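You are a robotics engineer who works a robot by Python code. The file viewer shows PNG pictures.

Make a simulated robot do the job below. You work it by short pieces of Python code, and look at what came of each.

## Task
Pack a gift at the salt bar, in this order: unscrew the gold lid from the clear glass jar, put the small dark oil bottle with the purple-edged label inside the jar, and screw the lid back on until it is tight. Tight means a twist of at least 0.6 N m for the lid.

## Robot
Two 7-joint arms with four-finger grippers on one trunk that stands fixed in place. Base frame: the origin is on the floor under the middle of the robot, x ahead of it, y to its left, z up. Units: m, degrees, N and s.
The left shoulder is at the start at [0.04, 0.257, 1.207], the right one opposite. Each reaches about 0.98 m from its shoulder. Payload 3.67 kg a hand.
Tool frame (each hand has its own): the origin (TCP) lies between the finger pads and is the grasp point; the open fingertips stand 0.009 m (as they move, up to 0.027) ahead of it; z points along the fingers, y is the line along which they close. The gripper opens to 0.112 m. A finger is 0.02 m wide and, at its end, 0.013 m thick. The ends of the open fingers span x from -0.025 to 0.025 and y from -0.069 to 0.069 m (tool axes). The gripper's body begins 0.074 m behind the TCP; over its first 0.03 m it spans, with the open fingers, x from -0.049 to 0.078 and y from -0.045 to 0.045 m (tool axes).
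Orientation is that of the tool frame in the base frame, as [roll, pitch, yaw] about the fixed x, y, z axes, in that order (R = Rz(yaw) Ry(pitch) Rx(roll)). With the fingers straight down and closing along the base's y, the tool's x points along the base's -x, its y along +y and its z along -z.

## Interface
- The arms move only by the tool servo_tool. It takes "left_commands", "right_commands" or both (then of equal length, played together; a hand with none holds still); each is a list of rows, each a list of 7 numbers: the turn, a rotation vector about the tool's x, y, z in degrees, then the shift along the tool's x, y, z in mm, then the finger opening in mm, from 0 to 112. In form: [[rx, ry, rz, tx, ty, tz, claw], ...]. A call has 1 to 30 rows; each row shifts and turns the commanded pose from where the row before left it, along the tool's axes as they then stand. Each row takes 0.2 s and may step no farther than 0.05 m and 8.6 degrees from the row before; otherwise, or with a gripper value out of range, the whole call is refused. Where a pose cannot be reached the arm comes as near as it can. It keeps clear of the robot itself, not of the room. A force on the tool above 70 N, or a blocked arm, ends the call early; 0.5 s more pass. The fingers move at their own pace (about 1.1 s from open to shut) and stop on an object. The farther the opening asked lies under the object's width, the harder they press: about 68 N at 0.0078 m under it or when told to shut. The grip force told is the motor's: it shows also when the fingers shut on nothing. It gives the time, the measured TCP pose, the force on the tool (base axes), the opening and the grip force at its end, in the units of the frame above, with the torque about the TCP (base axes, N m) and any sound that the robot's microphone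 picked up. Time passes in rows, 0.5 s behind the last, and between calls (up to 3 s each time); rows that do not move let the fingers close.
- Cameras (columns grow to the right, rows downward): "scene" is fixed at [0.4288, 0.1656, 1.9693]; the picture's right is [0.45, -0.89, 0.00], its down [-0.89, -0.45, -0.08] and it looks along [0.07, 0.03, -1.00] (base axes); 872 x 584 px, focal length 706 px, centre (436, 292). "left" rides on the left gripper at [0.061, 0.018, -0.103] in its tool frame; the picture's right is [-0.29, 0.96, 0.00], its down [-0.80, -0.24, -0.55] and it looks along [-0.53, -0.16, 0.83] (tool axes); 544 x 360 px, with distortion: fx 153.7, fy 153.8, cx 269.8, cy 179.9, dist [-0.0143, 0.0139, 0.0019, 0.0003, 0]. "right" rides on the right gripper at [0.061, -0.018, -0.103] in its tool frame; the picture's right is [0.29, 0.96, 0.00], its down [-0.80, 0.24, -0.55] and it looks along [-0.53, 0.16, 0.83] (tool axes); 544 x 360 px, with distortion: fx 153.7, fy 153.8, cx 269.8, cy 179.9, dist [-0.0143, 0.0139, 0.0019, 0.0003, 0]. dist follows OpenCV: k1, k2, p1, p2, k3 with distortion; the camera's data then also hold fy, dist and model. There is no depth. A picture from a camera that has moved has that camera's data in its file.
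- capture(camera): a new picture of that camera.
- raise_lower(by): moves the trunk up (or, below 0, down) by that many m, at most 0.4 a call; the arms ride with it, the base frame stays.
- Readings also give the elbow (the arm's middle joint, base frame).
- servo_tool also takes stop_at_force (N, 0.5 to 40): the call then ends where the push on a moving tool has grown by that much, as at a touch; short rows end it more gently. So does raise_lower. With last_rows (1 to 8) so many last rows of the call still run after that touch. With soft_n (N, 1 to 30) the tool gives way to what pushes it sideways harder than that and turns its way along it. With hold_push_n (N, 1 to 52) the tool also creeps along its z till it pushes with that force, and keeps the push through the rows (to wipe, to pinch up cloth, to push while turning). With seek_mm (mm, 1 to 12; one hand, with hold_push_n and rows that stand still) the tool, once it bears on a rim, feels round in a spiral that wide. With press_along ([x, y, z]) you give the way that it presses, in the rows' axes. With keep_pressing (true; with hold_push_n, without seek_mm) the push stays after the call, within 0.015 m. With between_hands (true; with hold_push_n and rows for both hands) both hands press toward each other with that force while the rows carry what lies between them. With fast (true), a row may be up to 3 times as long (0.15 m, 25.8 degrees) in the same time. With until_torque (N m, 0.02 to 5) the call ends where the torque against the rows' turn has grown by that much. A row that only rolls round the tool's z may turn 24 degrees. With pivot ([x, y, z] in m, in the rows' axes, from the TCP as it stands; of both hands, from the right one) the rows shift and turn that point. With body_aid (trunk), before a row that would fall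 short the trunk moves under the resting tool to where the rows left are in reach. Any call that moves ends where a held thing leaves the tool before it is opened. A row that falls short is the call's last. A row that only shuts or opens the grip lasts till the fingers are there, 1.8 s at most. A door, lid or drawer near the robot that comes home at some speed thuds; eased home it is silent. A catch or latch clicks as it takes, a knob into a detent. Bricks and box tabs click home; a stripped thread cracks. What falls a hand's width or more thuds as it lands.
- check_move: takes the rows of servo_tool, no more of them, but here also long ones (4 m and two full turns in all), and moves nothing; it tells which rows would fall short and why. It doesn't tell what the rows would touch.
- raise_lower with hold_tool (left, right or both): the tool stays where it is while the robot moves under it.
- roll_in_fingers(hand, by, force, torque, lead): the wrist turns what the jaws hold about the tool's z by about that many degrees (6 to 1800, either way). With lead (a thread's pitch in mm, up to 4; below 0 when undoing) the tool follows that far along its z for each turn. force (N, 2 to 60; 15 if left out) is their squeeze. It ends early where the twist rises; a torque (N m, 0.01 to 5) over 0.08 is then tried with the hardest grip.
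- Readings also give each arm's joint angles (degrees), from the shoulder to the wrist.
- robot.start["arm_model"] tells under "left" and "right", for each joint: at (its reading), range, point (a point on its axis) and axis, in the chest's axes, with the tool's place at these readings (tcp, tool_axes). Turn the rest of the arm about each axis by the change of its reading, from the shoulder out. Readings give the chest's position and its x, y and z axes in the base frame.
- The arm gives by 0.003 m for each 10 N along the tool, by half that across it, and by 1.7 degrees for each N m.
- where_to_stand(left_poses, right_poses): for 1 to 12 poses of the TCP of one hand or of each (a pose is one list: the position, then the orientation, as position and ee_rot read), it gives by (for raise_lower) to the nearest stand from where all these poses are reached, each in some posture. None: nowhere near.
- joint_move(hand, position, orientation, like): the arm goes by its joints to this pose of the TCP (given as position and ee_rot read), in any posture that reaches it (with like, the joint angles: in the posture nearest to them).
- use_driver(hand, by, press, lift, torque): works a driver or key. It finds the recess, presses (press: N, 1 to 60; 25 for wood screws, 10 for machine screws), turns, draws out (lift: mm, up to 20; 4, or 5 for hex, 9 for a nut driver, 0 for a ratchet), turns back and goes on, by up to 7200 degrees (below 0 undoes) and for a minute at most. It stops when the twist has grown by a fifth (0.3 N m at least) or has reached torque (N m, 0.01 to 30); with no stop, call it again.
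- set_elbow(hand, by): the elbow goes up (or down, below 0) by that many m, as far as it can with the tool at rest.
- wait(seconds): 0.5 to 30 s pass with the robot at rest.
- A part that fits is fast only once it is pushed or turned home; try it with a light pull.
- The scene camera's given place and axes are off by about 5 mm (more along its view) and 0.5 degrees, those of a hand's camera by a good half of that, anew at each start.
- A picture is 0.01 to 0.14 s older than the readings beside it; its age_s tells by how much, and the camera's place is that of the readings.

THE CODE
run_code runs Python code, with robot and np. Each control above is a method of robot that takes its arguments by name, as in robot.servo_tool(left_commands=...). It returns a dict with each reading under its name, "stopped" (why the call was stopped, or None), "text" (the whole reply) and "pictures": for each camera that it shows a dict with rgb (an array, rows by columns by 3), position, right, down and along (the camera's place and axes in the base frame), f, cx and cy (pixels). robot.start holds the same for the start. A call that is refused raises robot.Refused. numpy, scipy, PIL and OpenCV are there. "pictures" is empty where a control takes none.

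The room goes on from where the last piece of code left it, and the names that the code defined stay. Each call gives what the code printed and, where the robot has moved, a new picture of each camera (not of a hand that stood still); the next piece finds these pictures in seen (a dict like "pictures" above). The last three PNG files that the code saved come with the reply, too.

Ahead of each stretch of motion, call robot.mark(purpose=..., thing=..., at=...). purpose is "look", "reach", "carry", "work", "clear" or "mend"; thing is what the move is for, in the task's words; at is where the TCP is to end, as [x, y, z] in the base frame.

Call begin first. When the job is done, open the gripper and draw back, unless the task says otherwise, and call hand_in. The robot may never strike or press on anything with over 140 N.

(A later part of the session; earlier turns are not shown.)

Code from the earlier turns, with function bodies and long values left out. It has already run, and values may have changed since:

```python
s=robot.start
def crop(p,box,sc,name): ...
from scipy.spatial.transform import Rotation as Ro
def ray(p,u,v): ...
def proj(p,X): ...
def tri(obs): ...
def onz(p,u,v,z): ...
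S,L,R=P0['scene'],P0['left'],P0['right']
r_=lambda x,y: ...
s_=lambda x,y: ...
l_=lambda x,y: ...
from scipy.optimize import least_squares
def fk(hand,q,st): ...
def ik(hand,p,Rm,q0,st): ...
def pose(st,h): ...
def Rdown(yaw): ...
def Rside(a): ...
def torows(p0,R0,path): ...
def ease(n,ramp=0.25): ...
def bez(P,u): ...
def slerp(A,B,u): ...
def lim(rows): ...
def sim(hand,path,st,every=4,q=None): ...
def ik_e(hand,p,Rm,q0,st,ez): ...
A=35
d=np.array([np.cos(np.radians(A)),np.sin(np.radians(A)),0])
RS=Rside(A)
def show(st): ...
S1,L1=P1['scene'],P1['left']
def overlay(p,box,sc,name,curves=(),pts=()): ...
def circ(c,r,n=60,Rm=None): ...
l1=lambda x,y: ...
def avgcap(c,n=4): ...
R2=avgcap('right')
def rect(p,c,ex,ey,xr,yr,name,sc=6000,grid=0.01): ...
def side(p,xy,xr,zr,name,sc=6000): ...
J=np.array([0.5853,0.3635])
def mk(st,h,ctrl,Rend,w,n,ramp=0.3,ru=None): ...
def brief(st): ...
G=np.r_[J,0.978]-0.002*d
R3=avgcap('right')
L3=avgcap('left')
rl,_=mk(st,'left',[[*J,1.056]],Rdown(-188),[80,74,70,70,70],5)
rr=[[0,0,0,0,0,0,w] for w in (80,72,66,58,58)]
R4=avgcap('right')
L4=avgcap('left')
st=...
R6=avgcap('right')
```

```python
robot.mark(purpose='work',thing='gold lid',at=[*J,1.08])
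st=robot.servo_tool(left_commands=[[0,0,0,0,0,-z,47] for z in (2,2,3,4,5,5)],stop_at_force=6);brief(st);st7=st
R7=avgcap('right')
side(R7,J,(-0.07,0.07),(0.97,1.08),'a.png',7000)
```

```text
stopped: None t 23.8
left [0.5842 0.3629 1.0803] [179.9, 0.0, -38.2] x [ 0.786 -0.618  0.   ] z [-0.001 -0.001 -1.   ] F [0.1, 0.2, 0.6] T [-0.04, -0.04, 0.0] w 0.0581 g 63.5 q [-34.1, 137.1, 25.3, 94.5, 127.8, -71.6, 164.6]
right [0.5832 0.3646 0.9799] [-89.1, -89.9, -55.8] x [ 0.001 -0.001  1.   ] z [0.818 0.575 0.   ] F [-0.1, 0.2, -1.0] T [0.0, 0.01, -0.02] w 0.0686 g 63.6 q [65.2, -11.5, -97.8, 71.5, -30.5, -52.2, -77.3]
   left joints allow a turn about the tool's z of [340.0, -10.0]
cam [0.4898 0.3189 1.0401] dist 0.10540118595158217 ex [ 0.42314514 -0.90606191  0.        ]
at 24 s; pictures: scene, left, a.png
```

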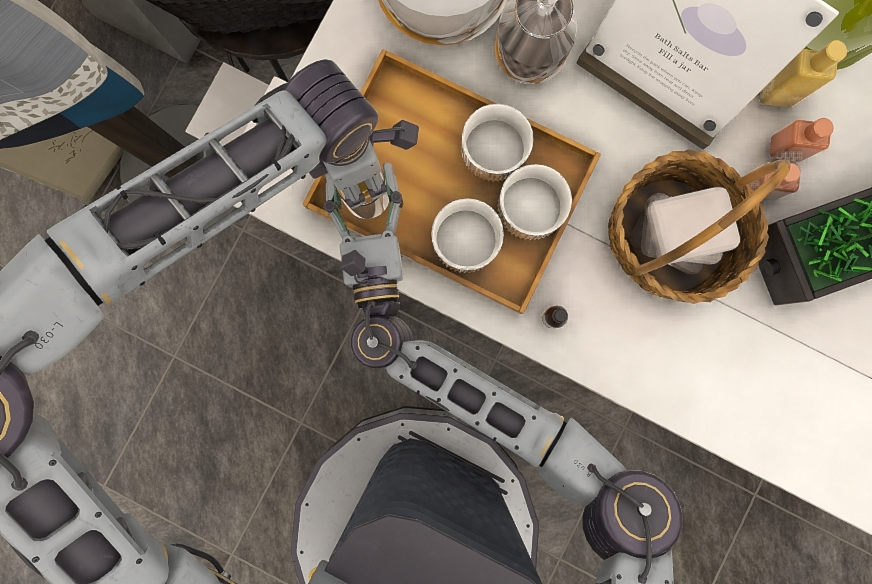

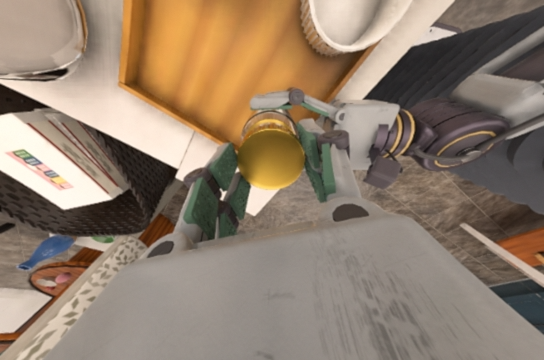

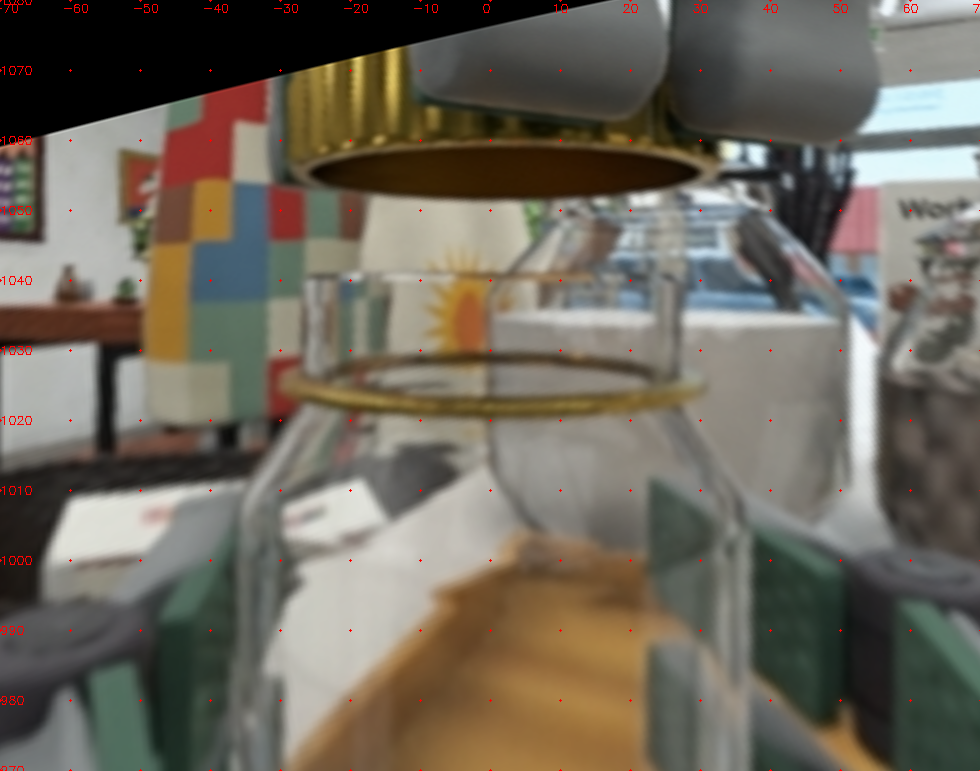

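```python
YL=142
LS=np.array([0.712,0.362])
rl,path=mk(st,'left',[[0.66,0.363,1.10],[*(LS+[0.008,0]),1.09],[*LS,1.03],[*LS,0.943]],Rdown(YL),47,12)
print(lim(rl),[p[0].round(3) for p in path])
c=robot.check_move(left_commands=rl);print(c['text'])
if c['text'].startswith('every'):
    robot.mark(purpose='carry',thing='gold lid',at=[*LS,0.934])
    st=robot.servo_tool(left_commands=rl);brief(st)
    if st['stopped'] is None:
        st=robot.servo_tool(left_commands=[[0,0,0,0,0,2,47]]*9,stop_at_force=2.5);brief(st);st8=st
```

```text
(12, np.float64(0.0), np.float64(25.9)) [array([0.59 , 0.363, 1.082]), array([0.605, 0.363, 1.085]), array([0.628, 0.363, 1.088]), array([0.654, 0.363, 1.087]), array([0.679, 0.362, 1.08 ]), array([0.698, 0.362, 1.063]), array([0.707, 0.362, 1.039]), array([0.711, 0.362, 1.013]), array([0.712, 0.362, 0.987]), array([0.712, 0.362, 0.964]), array([0.712, 0.362, 0.949]), array([0.712, 0.362, 0.943])]
left hand would fall short: row 10, 11 (row 10: joint 1, 2 at its end (1 is at the shoulder); short by 0.01 m and 0.0 degrees; another posture of the arm reaches the last pose; with body_aid the robot looks for a place from which the rows are in reach)
at 24 s; pictures: scene
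```

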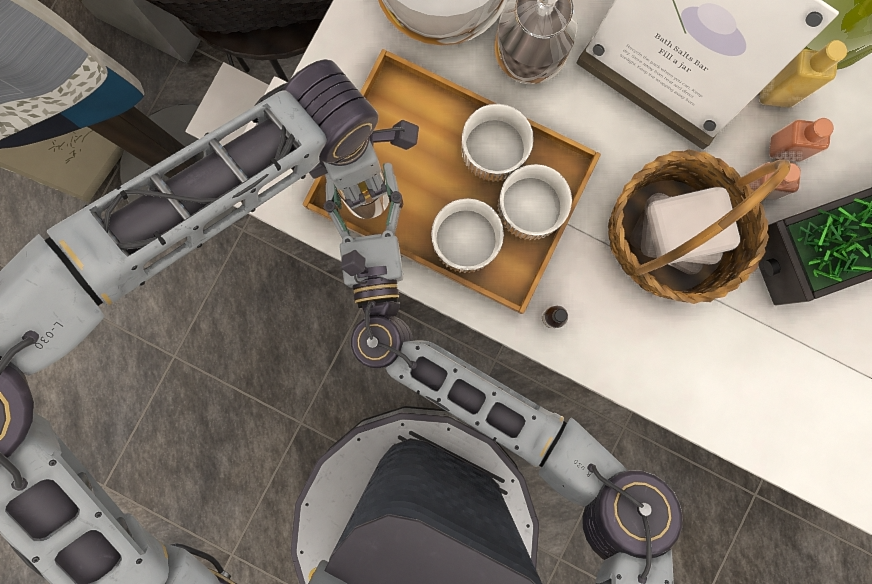

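```python
B=np.array([0.549,0.029])
def chk(st,h,wps):
    p,Q=pose(st,h);rows=torows(p,Q,[(np.array(a,float),b,47) for a,b in wps])
    return robot.check_move(**{h+'_commands':rows})['text']
for ls in ([0.69,0.385],[0.68,0.39],[0.58,0.51],[0.61,0.505]):
    print(ls,chk(st,'left',[([*ls,1.08],Rdown(YL)),([*ls,0.928],Rdown(YL))]))
def Rtilt(h,t,camup=True):
    # fingers point down and toward heading h, t degrees off the vertical; closing axis level
    e=np.array([np.cos(np.radians(h)),np.sin(np.radians(h)),0]);t=np.radians(t)
    z=e*np.sin(t)+np.array([0,0,-np.cos(t)]);x=(e*np.cos(t)+np.array([0,0,np.sin(t)]))*(1 if camup else -1)
    return Ro.from_matrix(np.stack([x,np.cross(z,x),z],1))
for t in (0,20,30,35,40,45,50,55):
    Q=Rtilt(-55,t);tcp=np.r_[B,0.968]-Q.apply([-0.018,0,0.027])
    print(t,tcp.round(3),chk(st,'left',[([0.55,0.25,1.12],slerp(Rdown(YL),Q,[.5])[0]),(tcp+[0,0.02,0.05],Q),(tcp,Q)]))
    q,e=ik('left',tcp,Q.as_matrix(),np.array(st['left_joint angles']),st);print('   ',q.round(0),round(e,1),fk('left',q,st)[2][[3,5]].round(2).tolist())
```

```text
[0.69, 0.385] every row is in reach
[0.68, 0.39] every row is in reach
[0.58, 0.51] every row is in reach
[0.61, 0.505] every row is in reach
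0 [0.559 0.014 0.995] left hand would fall short: row 2, 3 (row 2: joint 2, 7 at its end (1 is at the shoulder); short by 0.171 m and 6.0 degrees; another posture of the arm reaches the last pose; with body_aid the robot looks for a place from which the rows are in reach)
    [-66. 147.  62. 100. 117. -60. 172.] 64.4 [[0.33, 0.42, 1.32], [0.55, 0.11, 1.22]]
20 [0.553 0.023 1.   ] left hand would fall short: row 2, 3 (row 2: joint 2, 7 at its end (1 is at the shoulder); short by 0.1 m and 5.0 degrees; another posture of the arm reaches the last pose; with body_aid the robot looks for a place from which the rows are in reach)
    [-59. 147.  53. 105. 121. -44. 172.] 32.8 [[0.32, 0.43, 1.35], [0.53, 0.12, 1.2]]
30 [0.55  0.027 1.   ] left hand would fall short: row 2, 3 (row 2: joint 2, 7 at its end (1 is at the shoulder); short by 0.055 m and 4.0 degrees; another posture of the arm reaches the last pose; with body_aid the robot looks for a place from which the rows are in reach)
    [-52. 147.  44. 111. 124. -28. 172.] 23.1 [[0.3, 0.43, 1.38], [0.51, 0.14, 1.19]]
35 [0.549 0.03  1.   ] left hand would fall short: row 2, 3 (row 2: joint 2, 7 at its end (1 is at the shoulder); short by 0.034 m and 3.0 degrees; another posture of the arm reaches the last pose; with body_aid the robot looks for a place from which the rows are in reach)
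    [-50. 147.  40. 114. 125. -21. 172.] 19.1 [[0.29, 0.43, 1.39], [0.49, 0.15, 1.18]]
40 [0.547 0.032 1.   ] left hand would fall short: row 2, 3 (row 2: joint 2, 7 at its end (1 is at the shoulder); short by 0.02 m and 2.0 degrees; another posture of the arm reaches the last pose; with body_aid the robot looks for a place from which the rows are in reach)
    [-48. 147.  36. 117. 125. -13. 172.] 15.6 [[0.28, 0.43, 1.39], [0.48, 0.17, 1.17]]
45 [0.545 0.034 1.   ] left hand would fall short: row 3 (row 3: joint 2, 7 at its end (1 is at the shoulder); short by 0.055 m and 1.0 degrees; another posture of the arm reaches the last pose; with body_aid the robot looks for a place from which the rows are in reach)
    [-46. 147.  33. 119. 124.  -5. 172.] 12.7 [[0.28, 0.43, 1.4], [0.47, 0.18, 1.16]]
50 [0.544 0.036 0.999] left hand would fall short: row 3 (row 3: joint 2, 5 at its end (1 is at the shoulder); short by 0.028 m and 1.0 degrees; another posture of the arm reaches the last pose; with body_aid the robot looks for a place from which the rows are in reach)
    [-46. 147.  31. 123. 164.   6. 131.] 4.8 [[0.28, 0.43, 1.4], [0.45, 0.18, 1.14]]
55 [0.542 0.039 0.998] every row is in reach
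    [-46. 147.  29. 124. 146.  11. 148.] 0.0 [[0.28, 0.44, 1.4], [0.44, 0.19, 1.13]]
at 24 s; pictures: scene
```

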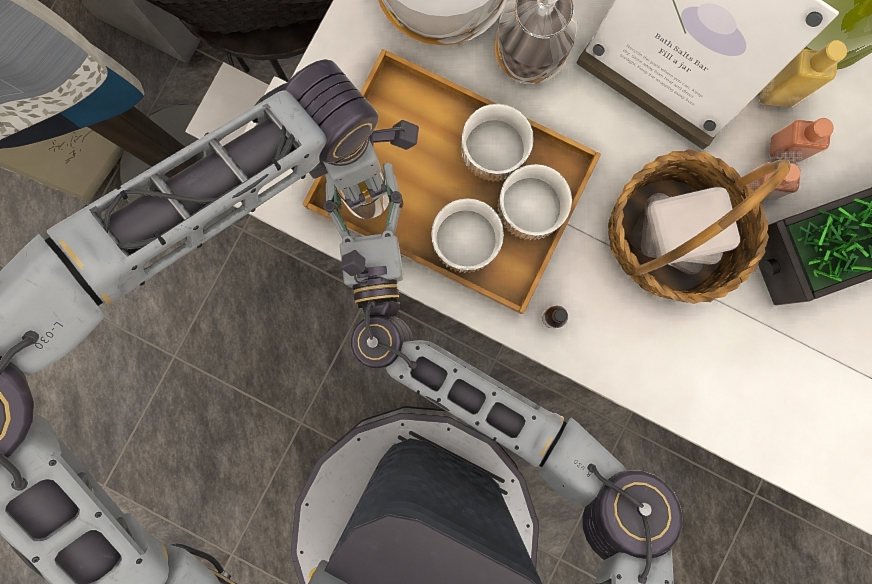

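```python
LS=np.array([0.69,0.385])
qa,e=ik('left',np.r_[LS,1.10],Rdown(YL).as_matrix(),np.array(st['left_joint angles']),st);print(qa.round(0),e)
def jpath(qa,qb,pr=True):
    P=[fk('left',qa+(qb-qa)*t,st) for t in np.linspace(0,1,11)]
    a,b=P[0][0],P[-1][0];dev=max(np.linalg.norm(p[0]-(a+np.clip((p[0]-a)@(b-a)/((b-a)@(b-a)),0,1)*(b-a))) for p in P)
    print('dev',round(dev,3),'minz',min(p[0][2] for p in P).round(3))
    if pr:
        for p in P: print('    ',p[0].round(2),p[1][:,2].round(2),p[2][3].round(2),p[2][5].round(2))
for ez in (1.25,1.3,1.35,1.4):
  for yaw in (90,125):
    for q0 in ([110,10,-110,100,100,-90,150],):
        qb,e=ik_e('left',np.r_[B,1.10],Rdown(yaw).as_matrix(),np.array(q0,float),st,ez);print(ez,yaw,qb.round(0),round(e,1));jpath(qa,qb,yaw==90 and ez in (1.25,1.35))
```

```text
[-51. 147.  33.  64. 133. -79. 152.] 0.012836016934628094
1.25 90 [  97.   26.  -83.   92.   96. -100.  158.] 0.0
dev 0.379 minz 0.943
     [0.69 0.38 1.1 ] [ 0.  0. -1.] [0.3  0.43 1.38] [0.69 0.39 1.32]
     [0.63 0.54 1.16] [ 0.06  0.03 -1.  ] [0.22 0.5  1.4 ] [0.62 0.54 1.38]
     [0.55 0.65 1.16] [ 0.09 -0.03 -1.  ] [0.14 0.55 1.38] [0.53 0.66 1.38]
     [0.48 0.7  1.11] [ 0.1  -0.15 -0.98] [0.09 0.59 1.33] [0.46 0.73 1.32]
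     [0.46 0.68 1.03] [ 0.09 -0.31 -0.94] [0.07 0.61 1.26] [0.44 0.75 1.24]
     [0.48 0.61 0.97] [ 0.05 -0.46 -0.88] [0.08 0.61 1.19] [0.47 0.71 1.16]
     [0.52 0.49 0.94] [-0.03 -0.56 -0.83] [0.13 0.59 1.13] [0.53 0.62 1.13]
     [0.57 0.36 0.96] [-0.13 -0.56 -0.82] [0.2  0.56 1.11] [0.59 0.49 1.14]
     [0.59 0.23 1.  ] [-0.19 -0.45 -0.87] [0.28 0.51 1.13] [0.63 0.33 1.19]
     [0.58 0.11 1.06] [-0.16 -0.26 -0.95] [0.34 0.45 1.18] [0.61 0.17 1.27]
     [0.55 0.03 1.1 ] [ 0.  0. -1.] [0.37 0.38 1.25] [0.55 0.03 1.32]
1.25 125 [  97.   26.  -83.   92.   96. -100.  193.] 0.0
dev 0.379 minz 0.943
1.3 90 [107.  26. -95.  92. 105. -92. 156.] 0.0
dev 0.376 minz 0.951
1.3 125 [107.  26. -95.  92. 105. -92. 191.] 0.0
dev 0.376 minz 0.951
1.35 90 [ 117.   24. -107.   92.  114.  -84.  153.] 0.0
dev 0.378 minz 0.96
     [0.69 0.38 1.1 ] [ 0.  0. -1.] [0.3  0.43 1.38] [0.69 0.39 1.32]
     [0.63 0.55 1.17] [ 0.09  0.02 -1.  ] [0.21 0.5  1.4 ] [0.61 0.55 1.39]
     [0.55 0.66 1.16] [ 0.15 -0.06 -0.99] [0.13 0.55 1.38] [0.51 0.68 1.38]
     [0.49 0.7  1.1 ] [ 0.2  -0.21 -0.96] [0.07 0.59 1.32] [0.44 0.75 1.32]
     [0.48 0.67 1.02] [ 0.21 -0.4  -0.89] [0.06 0.61 1.25] [0.43 0.76 1.22]
     [0.51 0.57 0.97] [ 0.17 -0.57 -0.8 ] [0.09 0.61 1.18] [0.48 0.7  1.15]
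     [0.56 0.44 0.96] [ 0.07 -0.68 -0.73] [0.15 0.59 1.14] [0.55 0.59 1.12]
     [0.6  0.29 0.99] [-0.07 -0.68 -0.73] [0.23 0.55 1.14] [0.61 0.44 1.15]
     [0.59 0.16 1.04] [-0.17 -0.55 -0.82] [0.3  0.5  1.18] [0.63 0.28 1.22]
     [0.57 0.07 1.08] [-0.15 -0.31 -0.94] [0.34 0.44 1.26] [0.6  0.14 1.28]
     [0.55 0.03 1.1 ] [ 0.  0. -1.] [0.34 0.37 1.35] [0.55 0.03 1.32]
1.35 125 [ 117.   24. -107.   92.  114.  -84.  188.] 0.0
dev 0.378 minz 0.96
1.4 90 [ 127.   20. -120.   92.  125.  -76.  149.] 0.0
dev 0.377 minz 0.966
1.4 125 [ 127.   20. -120.   92.  125.  -76.  184.] 0.0
dev 0.377 minz 0.966
at 24 s; pictures: none, as the robot has not moved
```

```python
def wristreq(h,t):
    Q=Rtilt(h,t);e=np.array([np.cos(np.radians(h)),np.sin(np.radians(h)),0])
    tcp=np.r_[B,0.964]+0.003*e-Q.apply([-0.025,0,0.027]);return tcp,Q
def ik_j2(p,Rm,q0,j2):
    def f(q):
        a,b,pts=fk('left',q,st)
        return np.r_[(a-p)*1000,np.degrees(Ro.from_matrix(b@Rm.T).as_rotvec())*3,(q[1]-j2)*3,(q-q0)*0.002]
    r=least_squares(f,q0);return r.x,np.linalg.norm(r.fun[:7])
for h in (-55,-65,-75,-85):
    for t in (40,45,50,55,60,65):
        tcp,Q=wristreq(h,t)
        out=[]
        for j2 in (147,144):
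            q,e=ik_j2(tcp,Q.as_matrix(),np.array([-50,147,36,117,125,-5,150.]),j2);out.append((q.round(0).astype(int).tolist(),round(float(e),1)))
        rl,path=mk(st,'left',[[0.56,0.2,1.14],tcp+[0,0.02,0.08],tcp],Q,47,20,ru=lambda u:np.minimum(1,u*1.25))
        print(h,t,out,robot.check_move(left_commands=rl)['text'][:140])
```

```text
-55 40 [([-50, 147, 41, 118, 93, -17, 205], 0.0), ([-54, 144, 45, 118, 90, -21, 205], 0.0)] left hand would fall short: row 16, 17, 18 (row 16: joint 2, 7 at its end (1 is at the shoulder); short by 0.019 m and 0.0 degrees; another 
-55 45 [([-49, 147, 37, 120, 75, -10, 222], 0.0), ([-51, 144, 40, 120, 77, -13, 218], 0.0)] left hand would fall short: row 16, 17, 18 (row 16: joint 2, 7 at its end (1 is at the shoulder); short by 0.009 m and 0.0 degrees; another 
-55 50 [([-48, 147, 33, 122, 19, -6, 277], 0.0), ([-50, 144, 36, 122, 39, -8, 254], 0.0)] left hand would fall short: row 17 (row 17: joint 2, 7 at its end (1 is at the shoulder); short by 0.019 m and 0.0 degrees; another posture 
-55 55 [([-47, 147, 30, 123, 151, 11, 144], 0.0), ([-49, 144, 33, 123, 165, 10, 127], 0.0)] every row is in reach
-55 60 [([-48, 147, 28, 124, 135, 18, 157], 0.0), ([-50, 144, 30, 124, 140, 16, 150], 0.0)] every row is in reach
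-55 65 [([-49, 147, 25, 125, 127, 25, 163], 0.0), ([-51, 144, 28, 125, 129, 22, 158], 0.0)] every row is in reach
-65 40 [([-51, 147, 40, 114, 125, -17, 164], 0.0), ([-54, 144, 44, 114, 117, -20, 170], 0.0)] every row is in reach
-65 45 [([-49, 147, 36, 116, 143, -9, 147], 0.0), ([-52, 144, 39, 116, 127, -12, 160], 0.0)] every row is in reach
-65 50 [([-48, 147, 32, 118, 202, -5, 86], 0.0), ([-50, 144, 35, 118, 164, -5, 122], 0.0)] every row is in reach
-65 55 [([-48, 147, 29, 119, 74, 10, 213], 0.0), ([-50, 144, 32, 119, 244, -7, 41], 0.0)] every row is in reach
-65 60 [([-48, 147, 26, 119, 88, 17, 198], 0.0), ([-50, 144, 29, 119, 85, 14, 198], 0.0)] every row is in reach
-65 65 [([-49, 147, 24, 120, 93, 24, 191], 0.0), ([-51, 144, 27, 120, 91, 21, 191], 0.0)] left hand would fall short: row 18, 20 (row 18: joint 1, 5 at its end (1 is at the shoulder); short by 0.008 m and 0.0 degrees; another post
-75 40 [([-52, 147, 40, 110, 147, -22, 134], 0.0), ([-56, 144, 45, 110, 138, -24, 142], 0.0)] every row is in reach
-75 45 [([-51, 147, 36, 112, 168, -18, 114], 0.0), ([-54, 144, 40, 112, 155, -19, 124], 0.0)] every row is in reach
-75 50 [([-50, 147, 33, 113, 194, -17, 87], 0.0), ([-52, 144, 36, 113, 180, -16, 98], 0.0)] every row is in reach
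-75 55 [([-50, 147, 30, 113, 217, -19, 63], 0.0), ([-52, 144, 33, 113, 207, -17, 71], 0.0)] every row is in reach
-75 60 [([-50, 147, 27, 113, 53, 23, 226], 0.0), ([-52, 144, 30, 113, 226, -21, 51], 0.0)] every row is in reach
-75 65 [([-51, 147, 25, 113, 63, 28, 215], 0.0), ([-53, 144, 28, 113, 58, 26, 218], 0.0)] left hand would fall short: row 16, 17, 18, 20 (row 16: joint 1, 5 at its end (1 is at the shoulder); short by 0.012 m and 0.0 degrees; anot
-85 40 [([-55, 147, 42, 106, 156, -30, 117], 0.0), ([-59, 144, 47, 106, 147, -32, 124], 0.0)] every row is in reach
-85 45 [([-54, 147, 38, 107, 171, -28, 102], 0.0), ([-57, 144, 42, 107, 162, -29, 109], 0.0)] every row is in reach
-85 50 [([-53, 147, 35, 107, 188, -27, 86], 0.0), ([-56, 144, 39, 107, 178, -27, 93], 0.0)] every row is in reach
-85 55 [([-53, 147, 32, 107, 202, -29, 71], 0.0), ([-55, 144, 35, 107, 194, -28, 77], 0.0)] every row is in reach
-85 60 [([-54, 147, 29, 107, 214, -32, 59], 0.0), ([-56, 144, 33, 107, 207, -31, 64], 0.0)] left hand would fall short: row 17, 18, 20 (row 17: joint 1, 5 at its end (1 is at the shoulder); short by 0.011 m and 1.0 degrees; another 
-85 65 [([-55, 147, 27, 106, 223, -36, 49], 0.0), ([-57, 144, 31, 106, 217, -34, 53], 0.0)] left hand would fall short: row 15, 16, 17, 18 (row 15: joint 1, 5 at its end (1 is at the shoulder); short by 0.013 m and 3.0 degrees; anot
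at 24 s; pictures: scene
```

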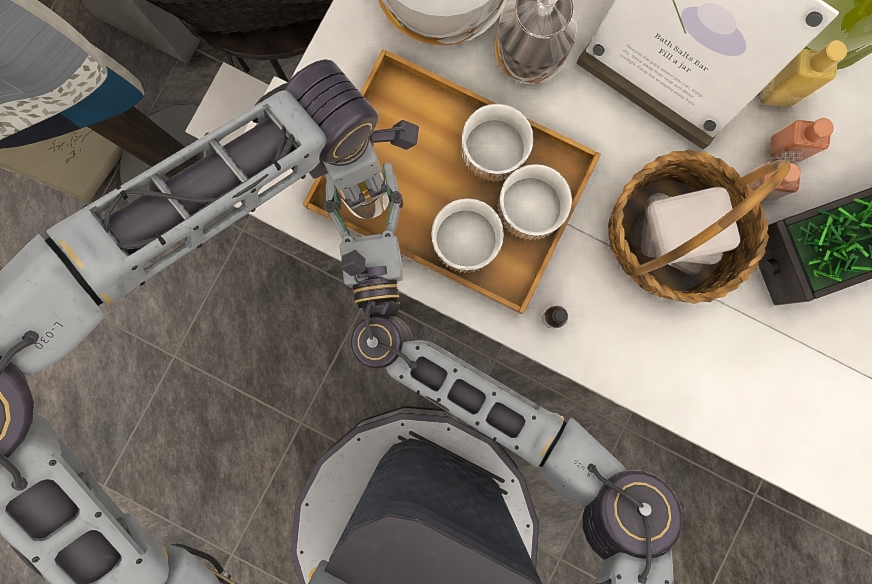

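```python
LS=np.array([0.585,0.513])
rl,path=mk(st,'left',[[0.585,0.45,1.10],[*(LS+[0,0.01]),1.09],[*LS,1.02],[*LS,0.934]],Rdown(YL),47,12)
print(lim(rl),[p[0].round(3).tolist() for p in path])
c=robot.check_move(left_commands=rl);print(c['text'])
if c['text'].startswith('every'):
    robot.mark(purpose='carry',thing='gold lid',at=[*LS,0.925])
    st=robot.servo_tool(left_commands=rl);brief(st)
    if st['stopped'] is None:
        st=robot.servo_tool(left_commands=[[0,0,0,0,0,2,47]]*9,stop_at_force=2.5);brief(st);st8=st
```

```text
(12, np.float64(0.0), np.float64(28.7)) [[0.584, 0.369, 1.082], [0.584, 0.386, 1.085], [0.585, 0.411, 1.088], [0.585, 0.44, 1.087], [0.585, 0.468, 1.081], [0.585, 0.492, 1.065], [0.585, 0.506, 1.04], [0.585, 0.512, 1.012], [0.585, 0.513, 0.983], [0.585, 0.513, 0.958], [0.585, 0.513, 0.94], [0.585, 0.513, 0.934]]
every row is in reach
stopped: None t 26.6
left [0.5868 0.5148 0.9341] [-179.9, 0.0, -37.7] x [ 0.791 -0.612  0.   ] z [ 0.001  0.001 -1.   ] F [-0.3, 0.2, -0.4] T [-0.02, 0.01, 0.02] w 0.0581 g 63.8 q [-46.9, 126.7, 19.0, 84.8, 120.5, -61.5, 150.5]
right [0.5833 0.3644 0.9799] [-102.8, -89.8, -42.1] x [ 0.003 -0.002  1.   ] z [ 0.818  0.575 -0.001] F [0.0, 0.5, 0.2] T [0.02, -0.03, -0.03] w 0.0686 g 64.1 q [65.2, -11.3, -97.8, 71.7, -30.4, -52.2, -77.3]
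   left joints allow a turn about the tool's z of [320.0, -30.0]
stopped: stopped in row 6 (left hand): the force on the tool changed by as much as was asked; the commanded pose now lies on the row's line, as far along as the tool got t 28.3
left [0.5873 0.5136 0.927 ] [-180.0, 0.0, -37.7] x [ 0.791 -0.612  0.   ] z [ 0.  0. -1.] F [1.3, 0.3, 0.9] T [0.02, 0.01, 0.01] w 0.0581 g 64.2 q [-47.9, 126.8, 19.2, 84.6, 120.5, -60.8, 150.4]
right [0.5832 0.3645 0.9799] [-113.2, -89.8, -31.8] x [ 0.003 -0.002  1.   ] z [ 0.819  0.574 -0.001] F [0.1, -0.3, -0.9] T [0.02, 0.02, 0.01] w 0.0686 g 63.6 q [65.2, -11.4, -97.8, 71.7, -30.4, -52.2, -77.4]
   left joints allow a turn about the tool's z of [320.0, -40.0]
   stopped in row 6 (left hand) the force on the tool changed by as much as was asked; the commanded pose now lies on the row's line, as far along as the tool got
at 28 s; pictures: scene, right, left
```

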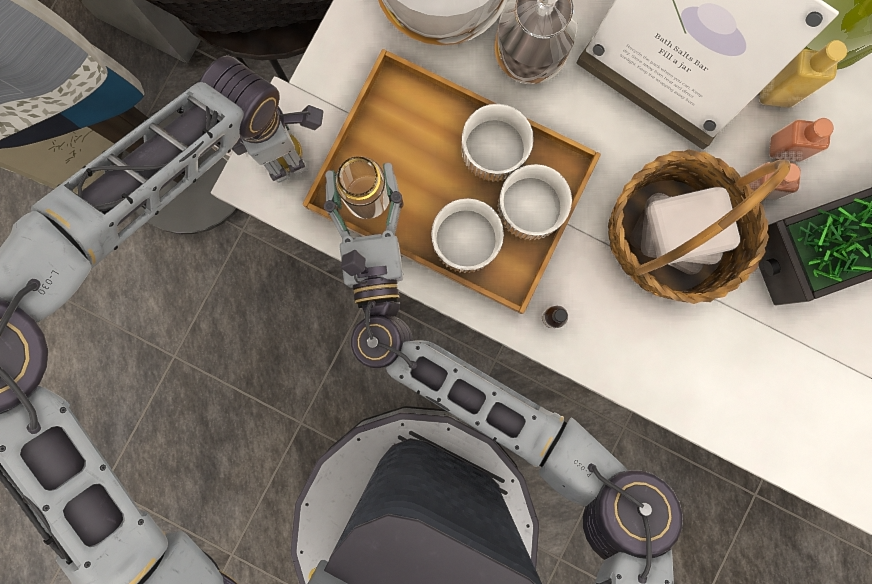

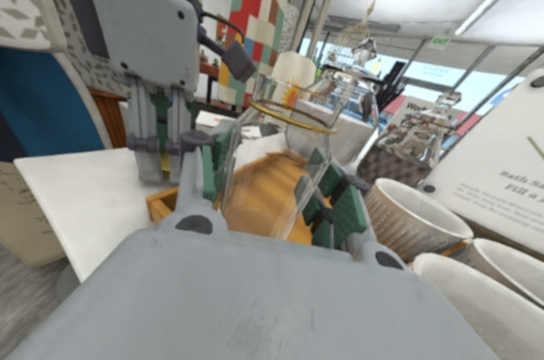

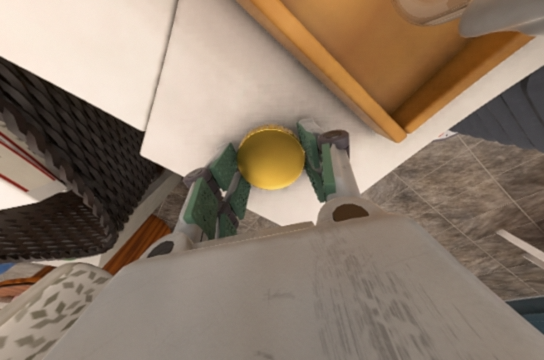

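```python
from scipy.interpolate import CubicSpline, BSpline
L8=avgcap('left')
HB,TB=-78,38
tcpB,QB=wristreq(HB,TB);print(tcpB)
def bsp(P,u,k=3):
    P=np.array(P,float);k=min(k,len(P)-1);n=len(P)
    kn=np.r_[[0]*k,np.linspace(0,1,n-k+1),[1]*k];X=BSpline(kn,P,k)(np.linspace(0,1,800))
    l=np.r_[0,np.cumsum(np.linalg.norm(np.diff(X,axis=0),axis=1))]
    return np.stack([np.interp(np.array(u)*l[-1],l,X[:,i]) for i in range(3)],1)
def sm(u,a,b): t=np.clip((np.array(u)-a)/(b-a),0,1);return t*t*(3-2*t)
p,Q=pose(st,'left');preB=tcpB+[0,0.004,0.04]
n=22;u=ease(n,0.22)
Ps=bsp([p,p+[0,0,0.1],p+[0,0,0.215],[0.575,0.33,1.14],[0.555,0.12,1.13],preB+[0,0.005,0.04],preB],u)
path1=list(zip(Ps,slerp(Q,QB,sm(u,0.2,0.92)),72+(46-72)*sm(u,0.3,0.8)))
rows1=torows(p,Q,path1);print(lim(rows1));q=sim('left',path1,st,2)
print(robot.check_move(left_commands=rows1+torows(path1[-1][0],QB,[(tcpB,QB,46)]))['text'])
# bottle in tool frame
bot_t=QB.inv().apply(np.r_[B,0.901]-tcpB);ax_t=QB.inv().apply([0,0,1]);print(bot_t,ax_t)
pR,QR=pose(st,'right');mouth_t=QR.inv().apply(np.r_[J,1.041]-pR);print(mouth_t)
for TJ in (45,50):
  for sh in ([0,0,0.035],[-0.02,0.01,0.035]):
    QRt=RS*Ro.from_euler('z',TJ,degrees=True);pRt=pR+sh
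    M=pRt+QRt.apply(mouth_t);ax=QRt.apply([1,0,0]);QI=Rtilt(A-90,TB-TJ)
    print(TJ,sh,M.round(3),ax.round(3),QI.apply(ax_t).round(3))
    pin0=M+0.015*ax-QI.apply(bot_t);pin1=M-0.06*ax-QI.apply(bot_t)
    wp=[(tcpB,QB,46),(tcpB+[0,0.02,0.1],QB,46),((tcpB+pin0)/2+[0,0,0.08],slerp(QB,QI,[.5])[0],46),(pin0,QI,46),(pin1,QI,46)]
    sim('left',wp[-2:],st,1,q)
    print(robot.check_move(left_commands=rows1+torows(path1[-1][0],QB,wp))['text'])
```

```text
[0.55026356 0.0230554  1.00066783]
(22, np.float64(6.1), np.float64(37.3))
0 [0.587 0.514 0.933] [-49. 127.  20.  83. 121. -61. 149.] 0.0 elbow [0.23 0.53 1.33] wrist [0.59 0.51 1.15]
2 [0.587 0.513 0.978] [-44. 127.  20.  84. 122. -66. 149.] 0.0 elbow [0.21 0.53 1.35] wrist [0.59 0.51 1.2 ]
4 [0.587 0.51  1.048] [-37. 127.  20.  83. 123. -73. 149.] 0.0 elbow [0.2  0.53 1.37] wrist [0.59 0.51 1.27]
6 [0.585 0.48  1.115] [-31. 129.  22.  84. 126. -79. 150.] 0.0 elbow [0.19 0.52 1.39] wrist [0.58 0.49 1.34]
8 [0.58  0.411 1.138] [-29. 129.  26.  91. 128. -77. 151.] 0.0 elbow [0.18 0.52 1.4 ] wrist [0.57 0.43 1.36]
10 [0.575 0.336 1.139] [-30. 128.  31.  97. 131. -71. 150.] 0.0 elbow [0.18 0.53 1.39] wrist [0.55 0.39 1.35]
12 [0.568 0.262 1.136] [-33. 127.  36. 103. 135. -64. 146.] 0.0 elbow [0.18 0.53 1.38] wrist [0.54 0.34 1.34]
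14 [0.562 0.188 1.129] [-38. 128.  42. 106. 138. -55. 141.] 0.0 elbow [0.2  0.52 1.38] wrist [0.53 0.3  1.32]
16 [0.556 0.115 1.114] [-44. 132.  47. 108. 141. -47. 138.] 0.0 elbow [0.23 0.5  1.37] wrist [0.53 0.24 1.29]
18 [0.551 0.052 1.083] [-49. 139.  49. 109. 141. -38. 139.] 0.0 elbow [0.27 0.47 1.38] wrist [0.52 0.19 1.26]
20 [0.55  0.028 1.047] [-52. 143.  48. 109. 140. -33. 140.] 0.0 elbow [0.29 0.45 1.37] wrist [0.52 0.16 1.22]
21 [0.55  0.027 1.041] [-53. 143.  48. 109. 139. -32. 140.] 0.0 elbow [0.29 0.45 1.37] wrist [0.52 0.16 1.22]
every row is in reach
[-6.61507052e-02 -2.55998659e-19  7.47976931e-02] [ 6.15661475e-01  5.55111512e-17 -7.88010754e-01]
[0.0611077  0.00182762 0.00106262]
45 [0, 0, 0.035] [0.61  0.329 1.057] [ 0.406 -0.579  0.707] [ 0.406 -0.579  0.707]
0 [0.659 0.259 1.134] [-61. 147.  64.  71. 113. -96. 157.] 0.0 elbow [0.32 0.43 1.34] wrist [0.67 0.24 1.35]
1 [0.628 0.302 1.081] [-61. 138.  61.  82. 109. -91. 158.] 0.0 elbow [0.29 0.47 1.33] wrist [0.64 0.28 1.3 ]
every row is in reach
45 [-0.02, 0.01, 0.035] [0.59  0.339 1.057] [ 0.406 -0.579  0.707] [ 0.406 -0.579  0.707]
0 [0.639 0.269 1.134] [-52. 147.  51.  77. 121. -90. 156.] 0.0 elbow [0.3  0.43 1.38] wrist [0.65 0.25 1.35]
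1 [0.608 0.312 1.081] [-51. 139.  47.  87. 116. -85. 157.] 0.0 elbow [0.27 0.47 1.36] wrist [0.62 0.29 1.3 ]
every row is in reach
50 [0, 0, 0.035] [0.612 0.326 1.053] [ 0.439 -0.628  0.643] [ 0.439 -0.628  0.643]
0 [0.664 0.251 1.122] [-66. 147.  70.  71. 106. -99. 159.] 10.6 elbow [0.33 0.42 1.32] wrist [0.68 0.22 1.34]
1 [0.631 0.298 1.074] [-66. 140.  65.  79. 105. -96. 159.] 0.0 elbow [0.31 0.46 1.31] wrist [0.66 0.26 1.29]
left hand would fall short: row 26 (row 26: joint 1, 2 at its end (1 is at the shoulder); short by 0.027 m and 6.0 degrees; another posture of the arm reaches the last pose; with body_aid the robot looks for a place from which the rows are in reach)
50 [-0.02, 0.01, 0.035] [0.592 0.336 1.053] [ 0.439 -0.628  0.643] [ 0.439 -0.628  0.643]
0 [0.644 0.261 1.122] [ -63.  147.   65.   73.  110. -100.  159.] 0.1 elbow [0.32 0.42 1.34] wrist [0.67 0.22 1.34]
1 [0.611 0.308 1.074] [-63. 137.  62.  84. 106. -95. 160.] 0.0 elbow [0.29 0.48 1.32] wrist [0.64 0.27 1.29]
every row is in reach
at 28 s; pictures: scene
```

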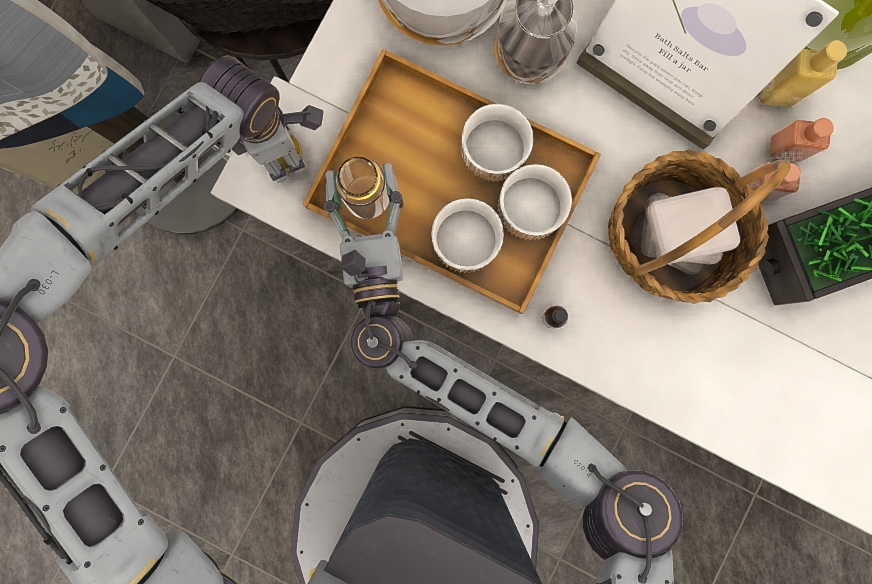

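```python
robot.mark(purpose='clear',thing='gold lid',at=[float(v) for v in p])
st=robot.servo_tool(left_commands=[[0,0,0,0,0,0,72]]);brief(st);st9=st
L9=avgcap('left')
p,Q=pose(st,'left');rows1=torows(p,Q,path1)
robot.mark(purpose='reach',thing='small dark oil bottle',at=[float(v) for v in preB])
st=robot.servo_tool(left_commands=rows1);brief(st);st10=st
L10=avgcap('left');S10=avgcap('scene')
overlay(L10,(190,90,350,250),6,'a.png',curves=[circ([*B,0.979],0.0095,24),circ([*B,0.901],0.0165,30)])
crop(S10,(230,110,420,250),5,'b.png')
```

```text
stopped: None t 28.9
left [0.5868 0.5138 0.9268] [-180.0, 0.0, -37.7] x [ 0.791 -0.612  0.   ] z [ 0.  0. -1.] F [0.1, -1.2, 1.0] T [0.0, 0.02, 0.0] w 0.0715 g 0.0 q [-47.9, 126.8, 19.2, 84.6, 120.6, -60.8, 150.4]
right [0.5832 0.3645 0.9799] [-110.3, -89.7, -34.6] x [ 0.004 -0.003  1.   ] z [ 0.818  0.575 -0.002] F [-0.3, -0.5, 0.1] T [0.0, 0.03, -0.01] w 0.0686 g 64.2 q [65.2, -11.3, -97.8, 71.7, -30.4, -52.2, -77.4]
   left_mean force [0.22, -0.31, 0.35]
   right_mean force [-0.3, 0.1, 0.12]
   left joints allow a turn about the tool's z of [320.0, -40.0]
stopped: None t 33.8
left [0.5466 0.0266 1.0407] [180.0, -37.9, -78.1] x [ 0.163 -0.772  0.614] z [ 0.127 -0.601 -0.789] F [0.4, -0.1, -1.2] T [-0.01, -0.01, -0.01] w 0.048 g 0.1 q [-51.2, 143.4, 46.5, 110.3, 140.0, -31.6, 140.4]
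right [0.5833 0.3644 0.9799] [-106.1, -89.8, -38.7] x [ 0.003 -0.002  1.   ] z [ 0.817  0.576 -0.001] F [0.2, 0.0, -0.7] T [0.02, -0.02, 0.0] w 0.0686 g 64.5 q [65.2, -11.6, -97.8, 71.4, -30.4, -52.2, -77.4]
   left joints allow a turn about the tool's z of [320.0, -40.0]
at 34 s; pictures: scene, right, left, a.png, b.png
```

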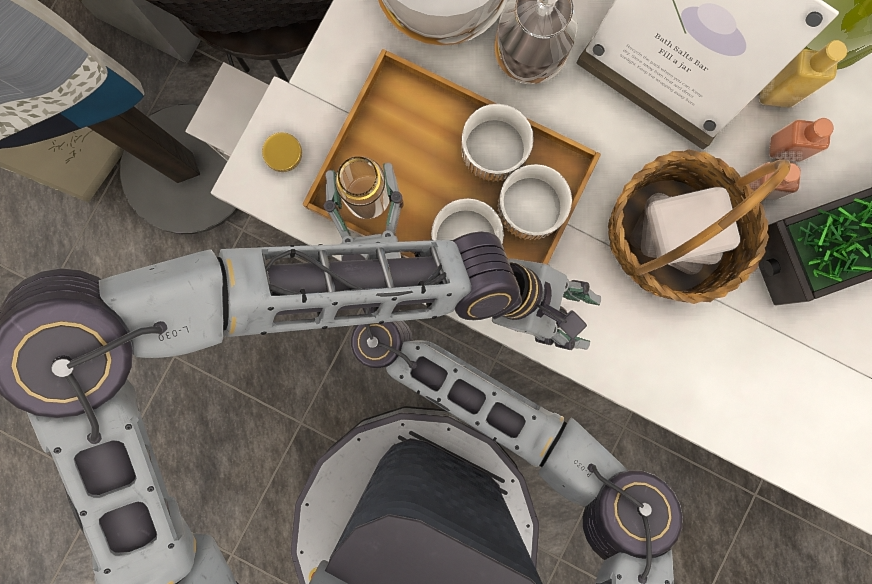

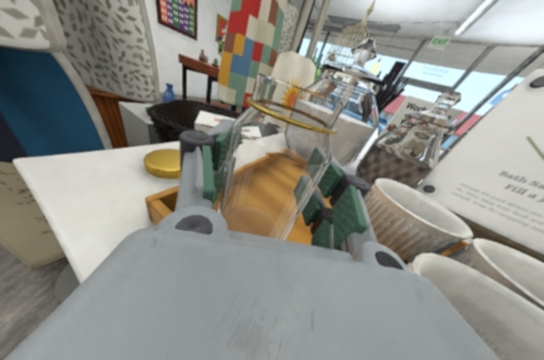

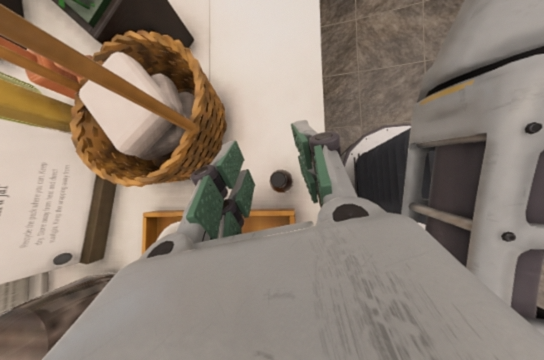

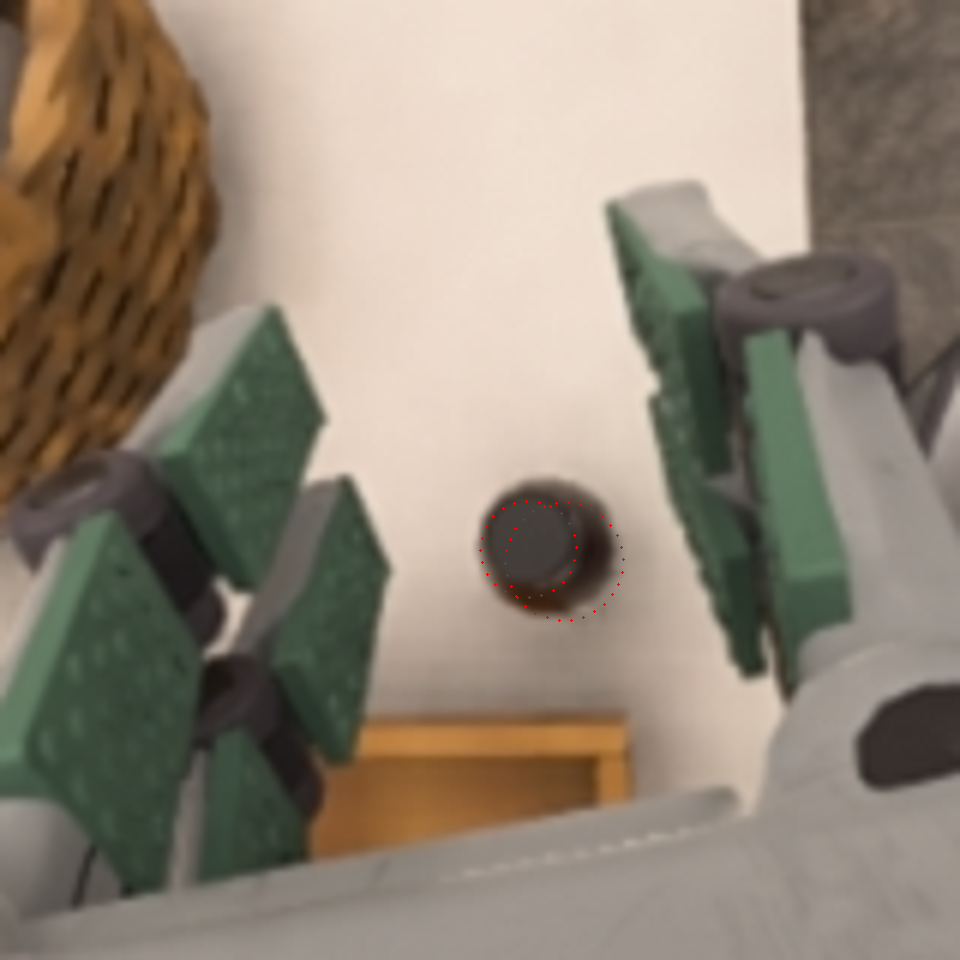

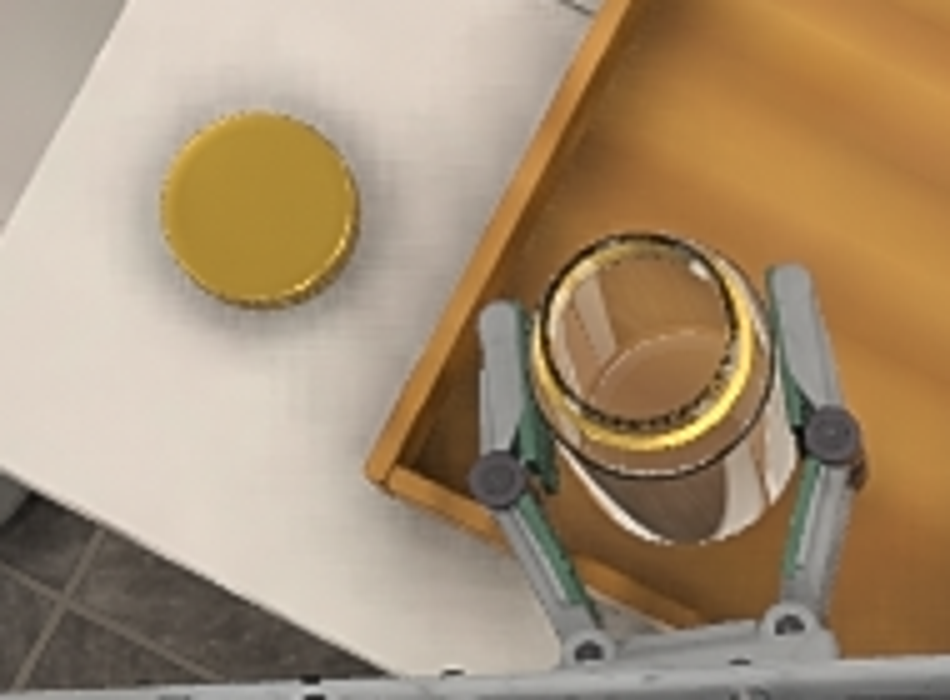

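```python
o10=(L10,190+530/6-.5,90+542/6-.5)
print(tri([o10,l1(1095,608)]),onz(*o10,0.976),onz(S,510+405/8-.5,270+362/8-.5,0.976))
side(L1,[0.549,0.028],(-0.04,0.04),(0.88,1.01),'a.png',6000)
p,Q=pose(st,'left')
tips=[(sx*x,sy*0.024,0.0265) for sx in (1,-1) for sy in (1,-1) for x in (0.025,0.005)]
overlay(L10,(190,90,350,250),6,'b.png',pts=[(p+Q.apply(t),'') for t in tips])
print(proj(L3,[[*B,0.97]]),proj(L4,[[*B,0.97]]),proj(L,[[*B,0.97]]),proj(R2,[[*B,0.97]]))
side(R,[0.549,0.028],(-0.04,0.04),(0.84,1.03),'c.png',4000)
print('lid',onz(S10,230+259/5-.5,110+205/5-.5,0.9135))
```

```text
(array([0.5498, 0.0272, 0.9795]), [0.0014, 0.0014]) [0.5489 0.0275 0.976 ] [0.5463 0.0292 0.976 ]
cam [0.6415 0.3764 1.3121] dist 0.3604702622963509 ex [-0.96651523  0.25660924  0.        ]
[[670.88476738 -17.01910918]] [[831.72808391 -66.43627344]] [[176.31586514 190.98135902]] [[1293.93832631  784.77206055]]
cam [0.3658 0.0315 1.412 ] dist 0.18323343035592607 ex [-0.01910132 -0.99981755  0.        ]
lid [0.5854 0.5099 0.9135]
at 34 s; pictures: a.png, b.png, c.png
```

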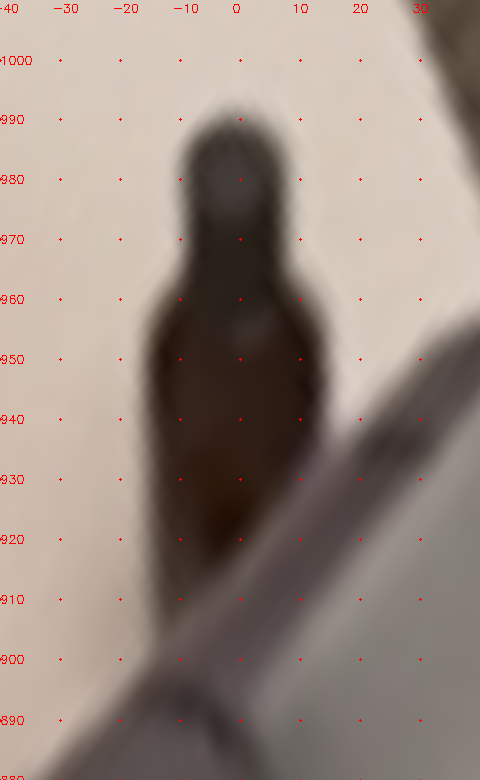

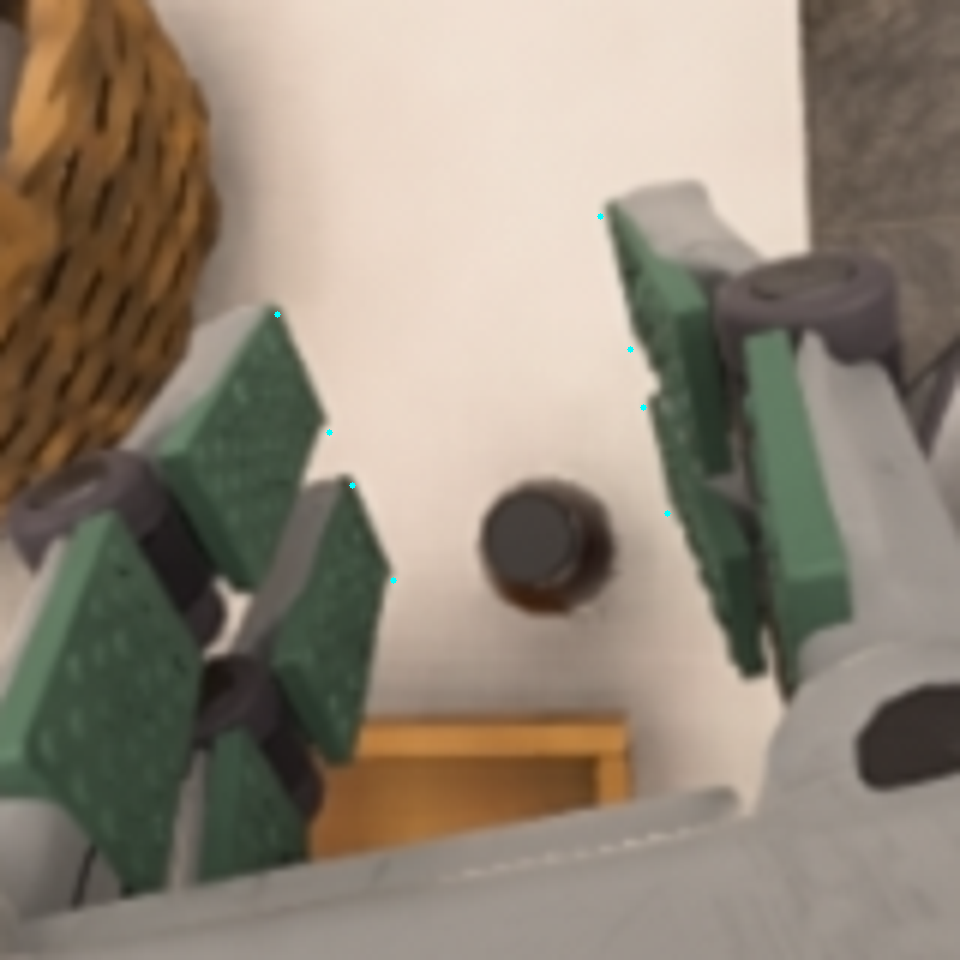

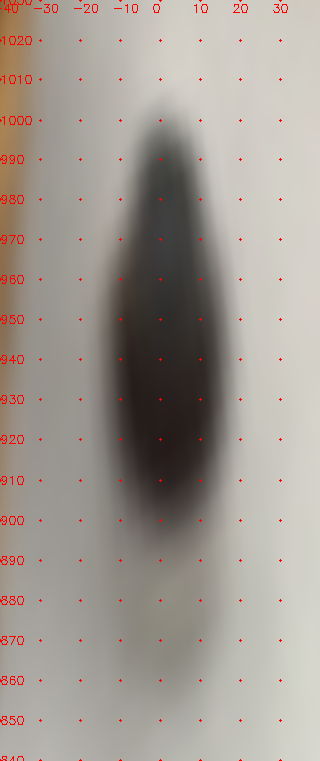

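```python
eB=np.array([np.cos(np.radians(HB)),np.sin(np.radians(HB)),0])
tcpB=np.r_[B,0.964]-0.002*eB-QB.apply([-0.025,0,0.027]);print(tcpB)
rl,_=mk(st,'left',[tcpB+[0,0,0.015],tcpB],QB,[42,36,32,32,32],5)
robot.mark(purpose='reach',thing='small dark oil bottle',at=[float(v) for v in tcpB])
st=robot.servo_tool(left_commands=rl);brief(st)
p,Q=pose(st,'left');err=Q.inv().apply(tcpB-p)*1000;print('err',err)
L11=avgcap('left')
overlay(L11,(190,90,350,250),6,'a.png',curves=[circ([*B,0.980],0.009,24)])
```

```text
[0.54922401 0.02794613 1.00066783]
stopped: None t 35.2
left [0.5507 0.0291 1.001 ] [-179.7, -37.8, -78.2] x [ 0.162 -0.773  0.613] z [ 0.13  -0.599 -0.79 ] F [-0.5, 0.0, -0.1] T [0.02, 0.04, 0.0] w 0.0318 g 0.4 q [-55.2, 144.3, 45.1, 109.6, 138.4, -27.9, 138.7]
right [0.5833 0.3644 0.9799] [-100.6, -89.9, -44.2] x [ 0.001 -0.001  1.   ] z [ 0.817  0.576 -0.   ] F [-0.9, 0.1, -0.7] T [0.0, 0.02, -0.01] w 0.0686 g 64.2 q [65.2, -11.6, -97.8, 71.4, -30.4, -52.2, -77.4]
   left joints allow a turn about the tool's z of [320.0, -40.0]
err [0.45037752 1.68477059 0.76092702]
at 35 s; pictures: scene, right, left, a.png
```

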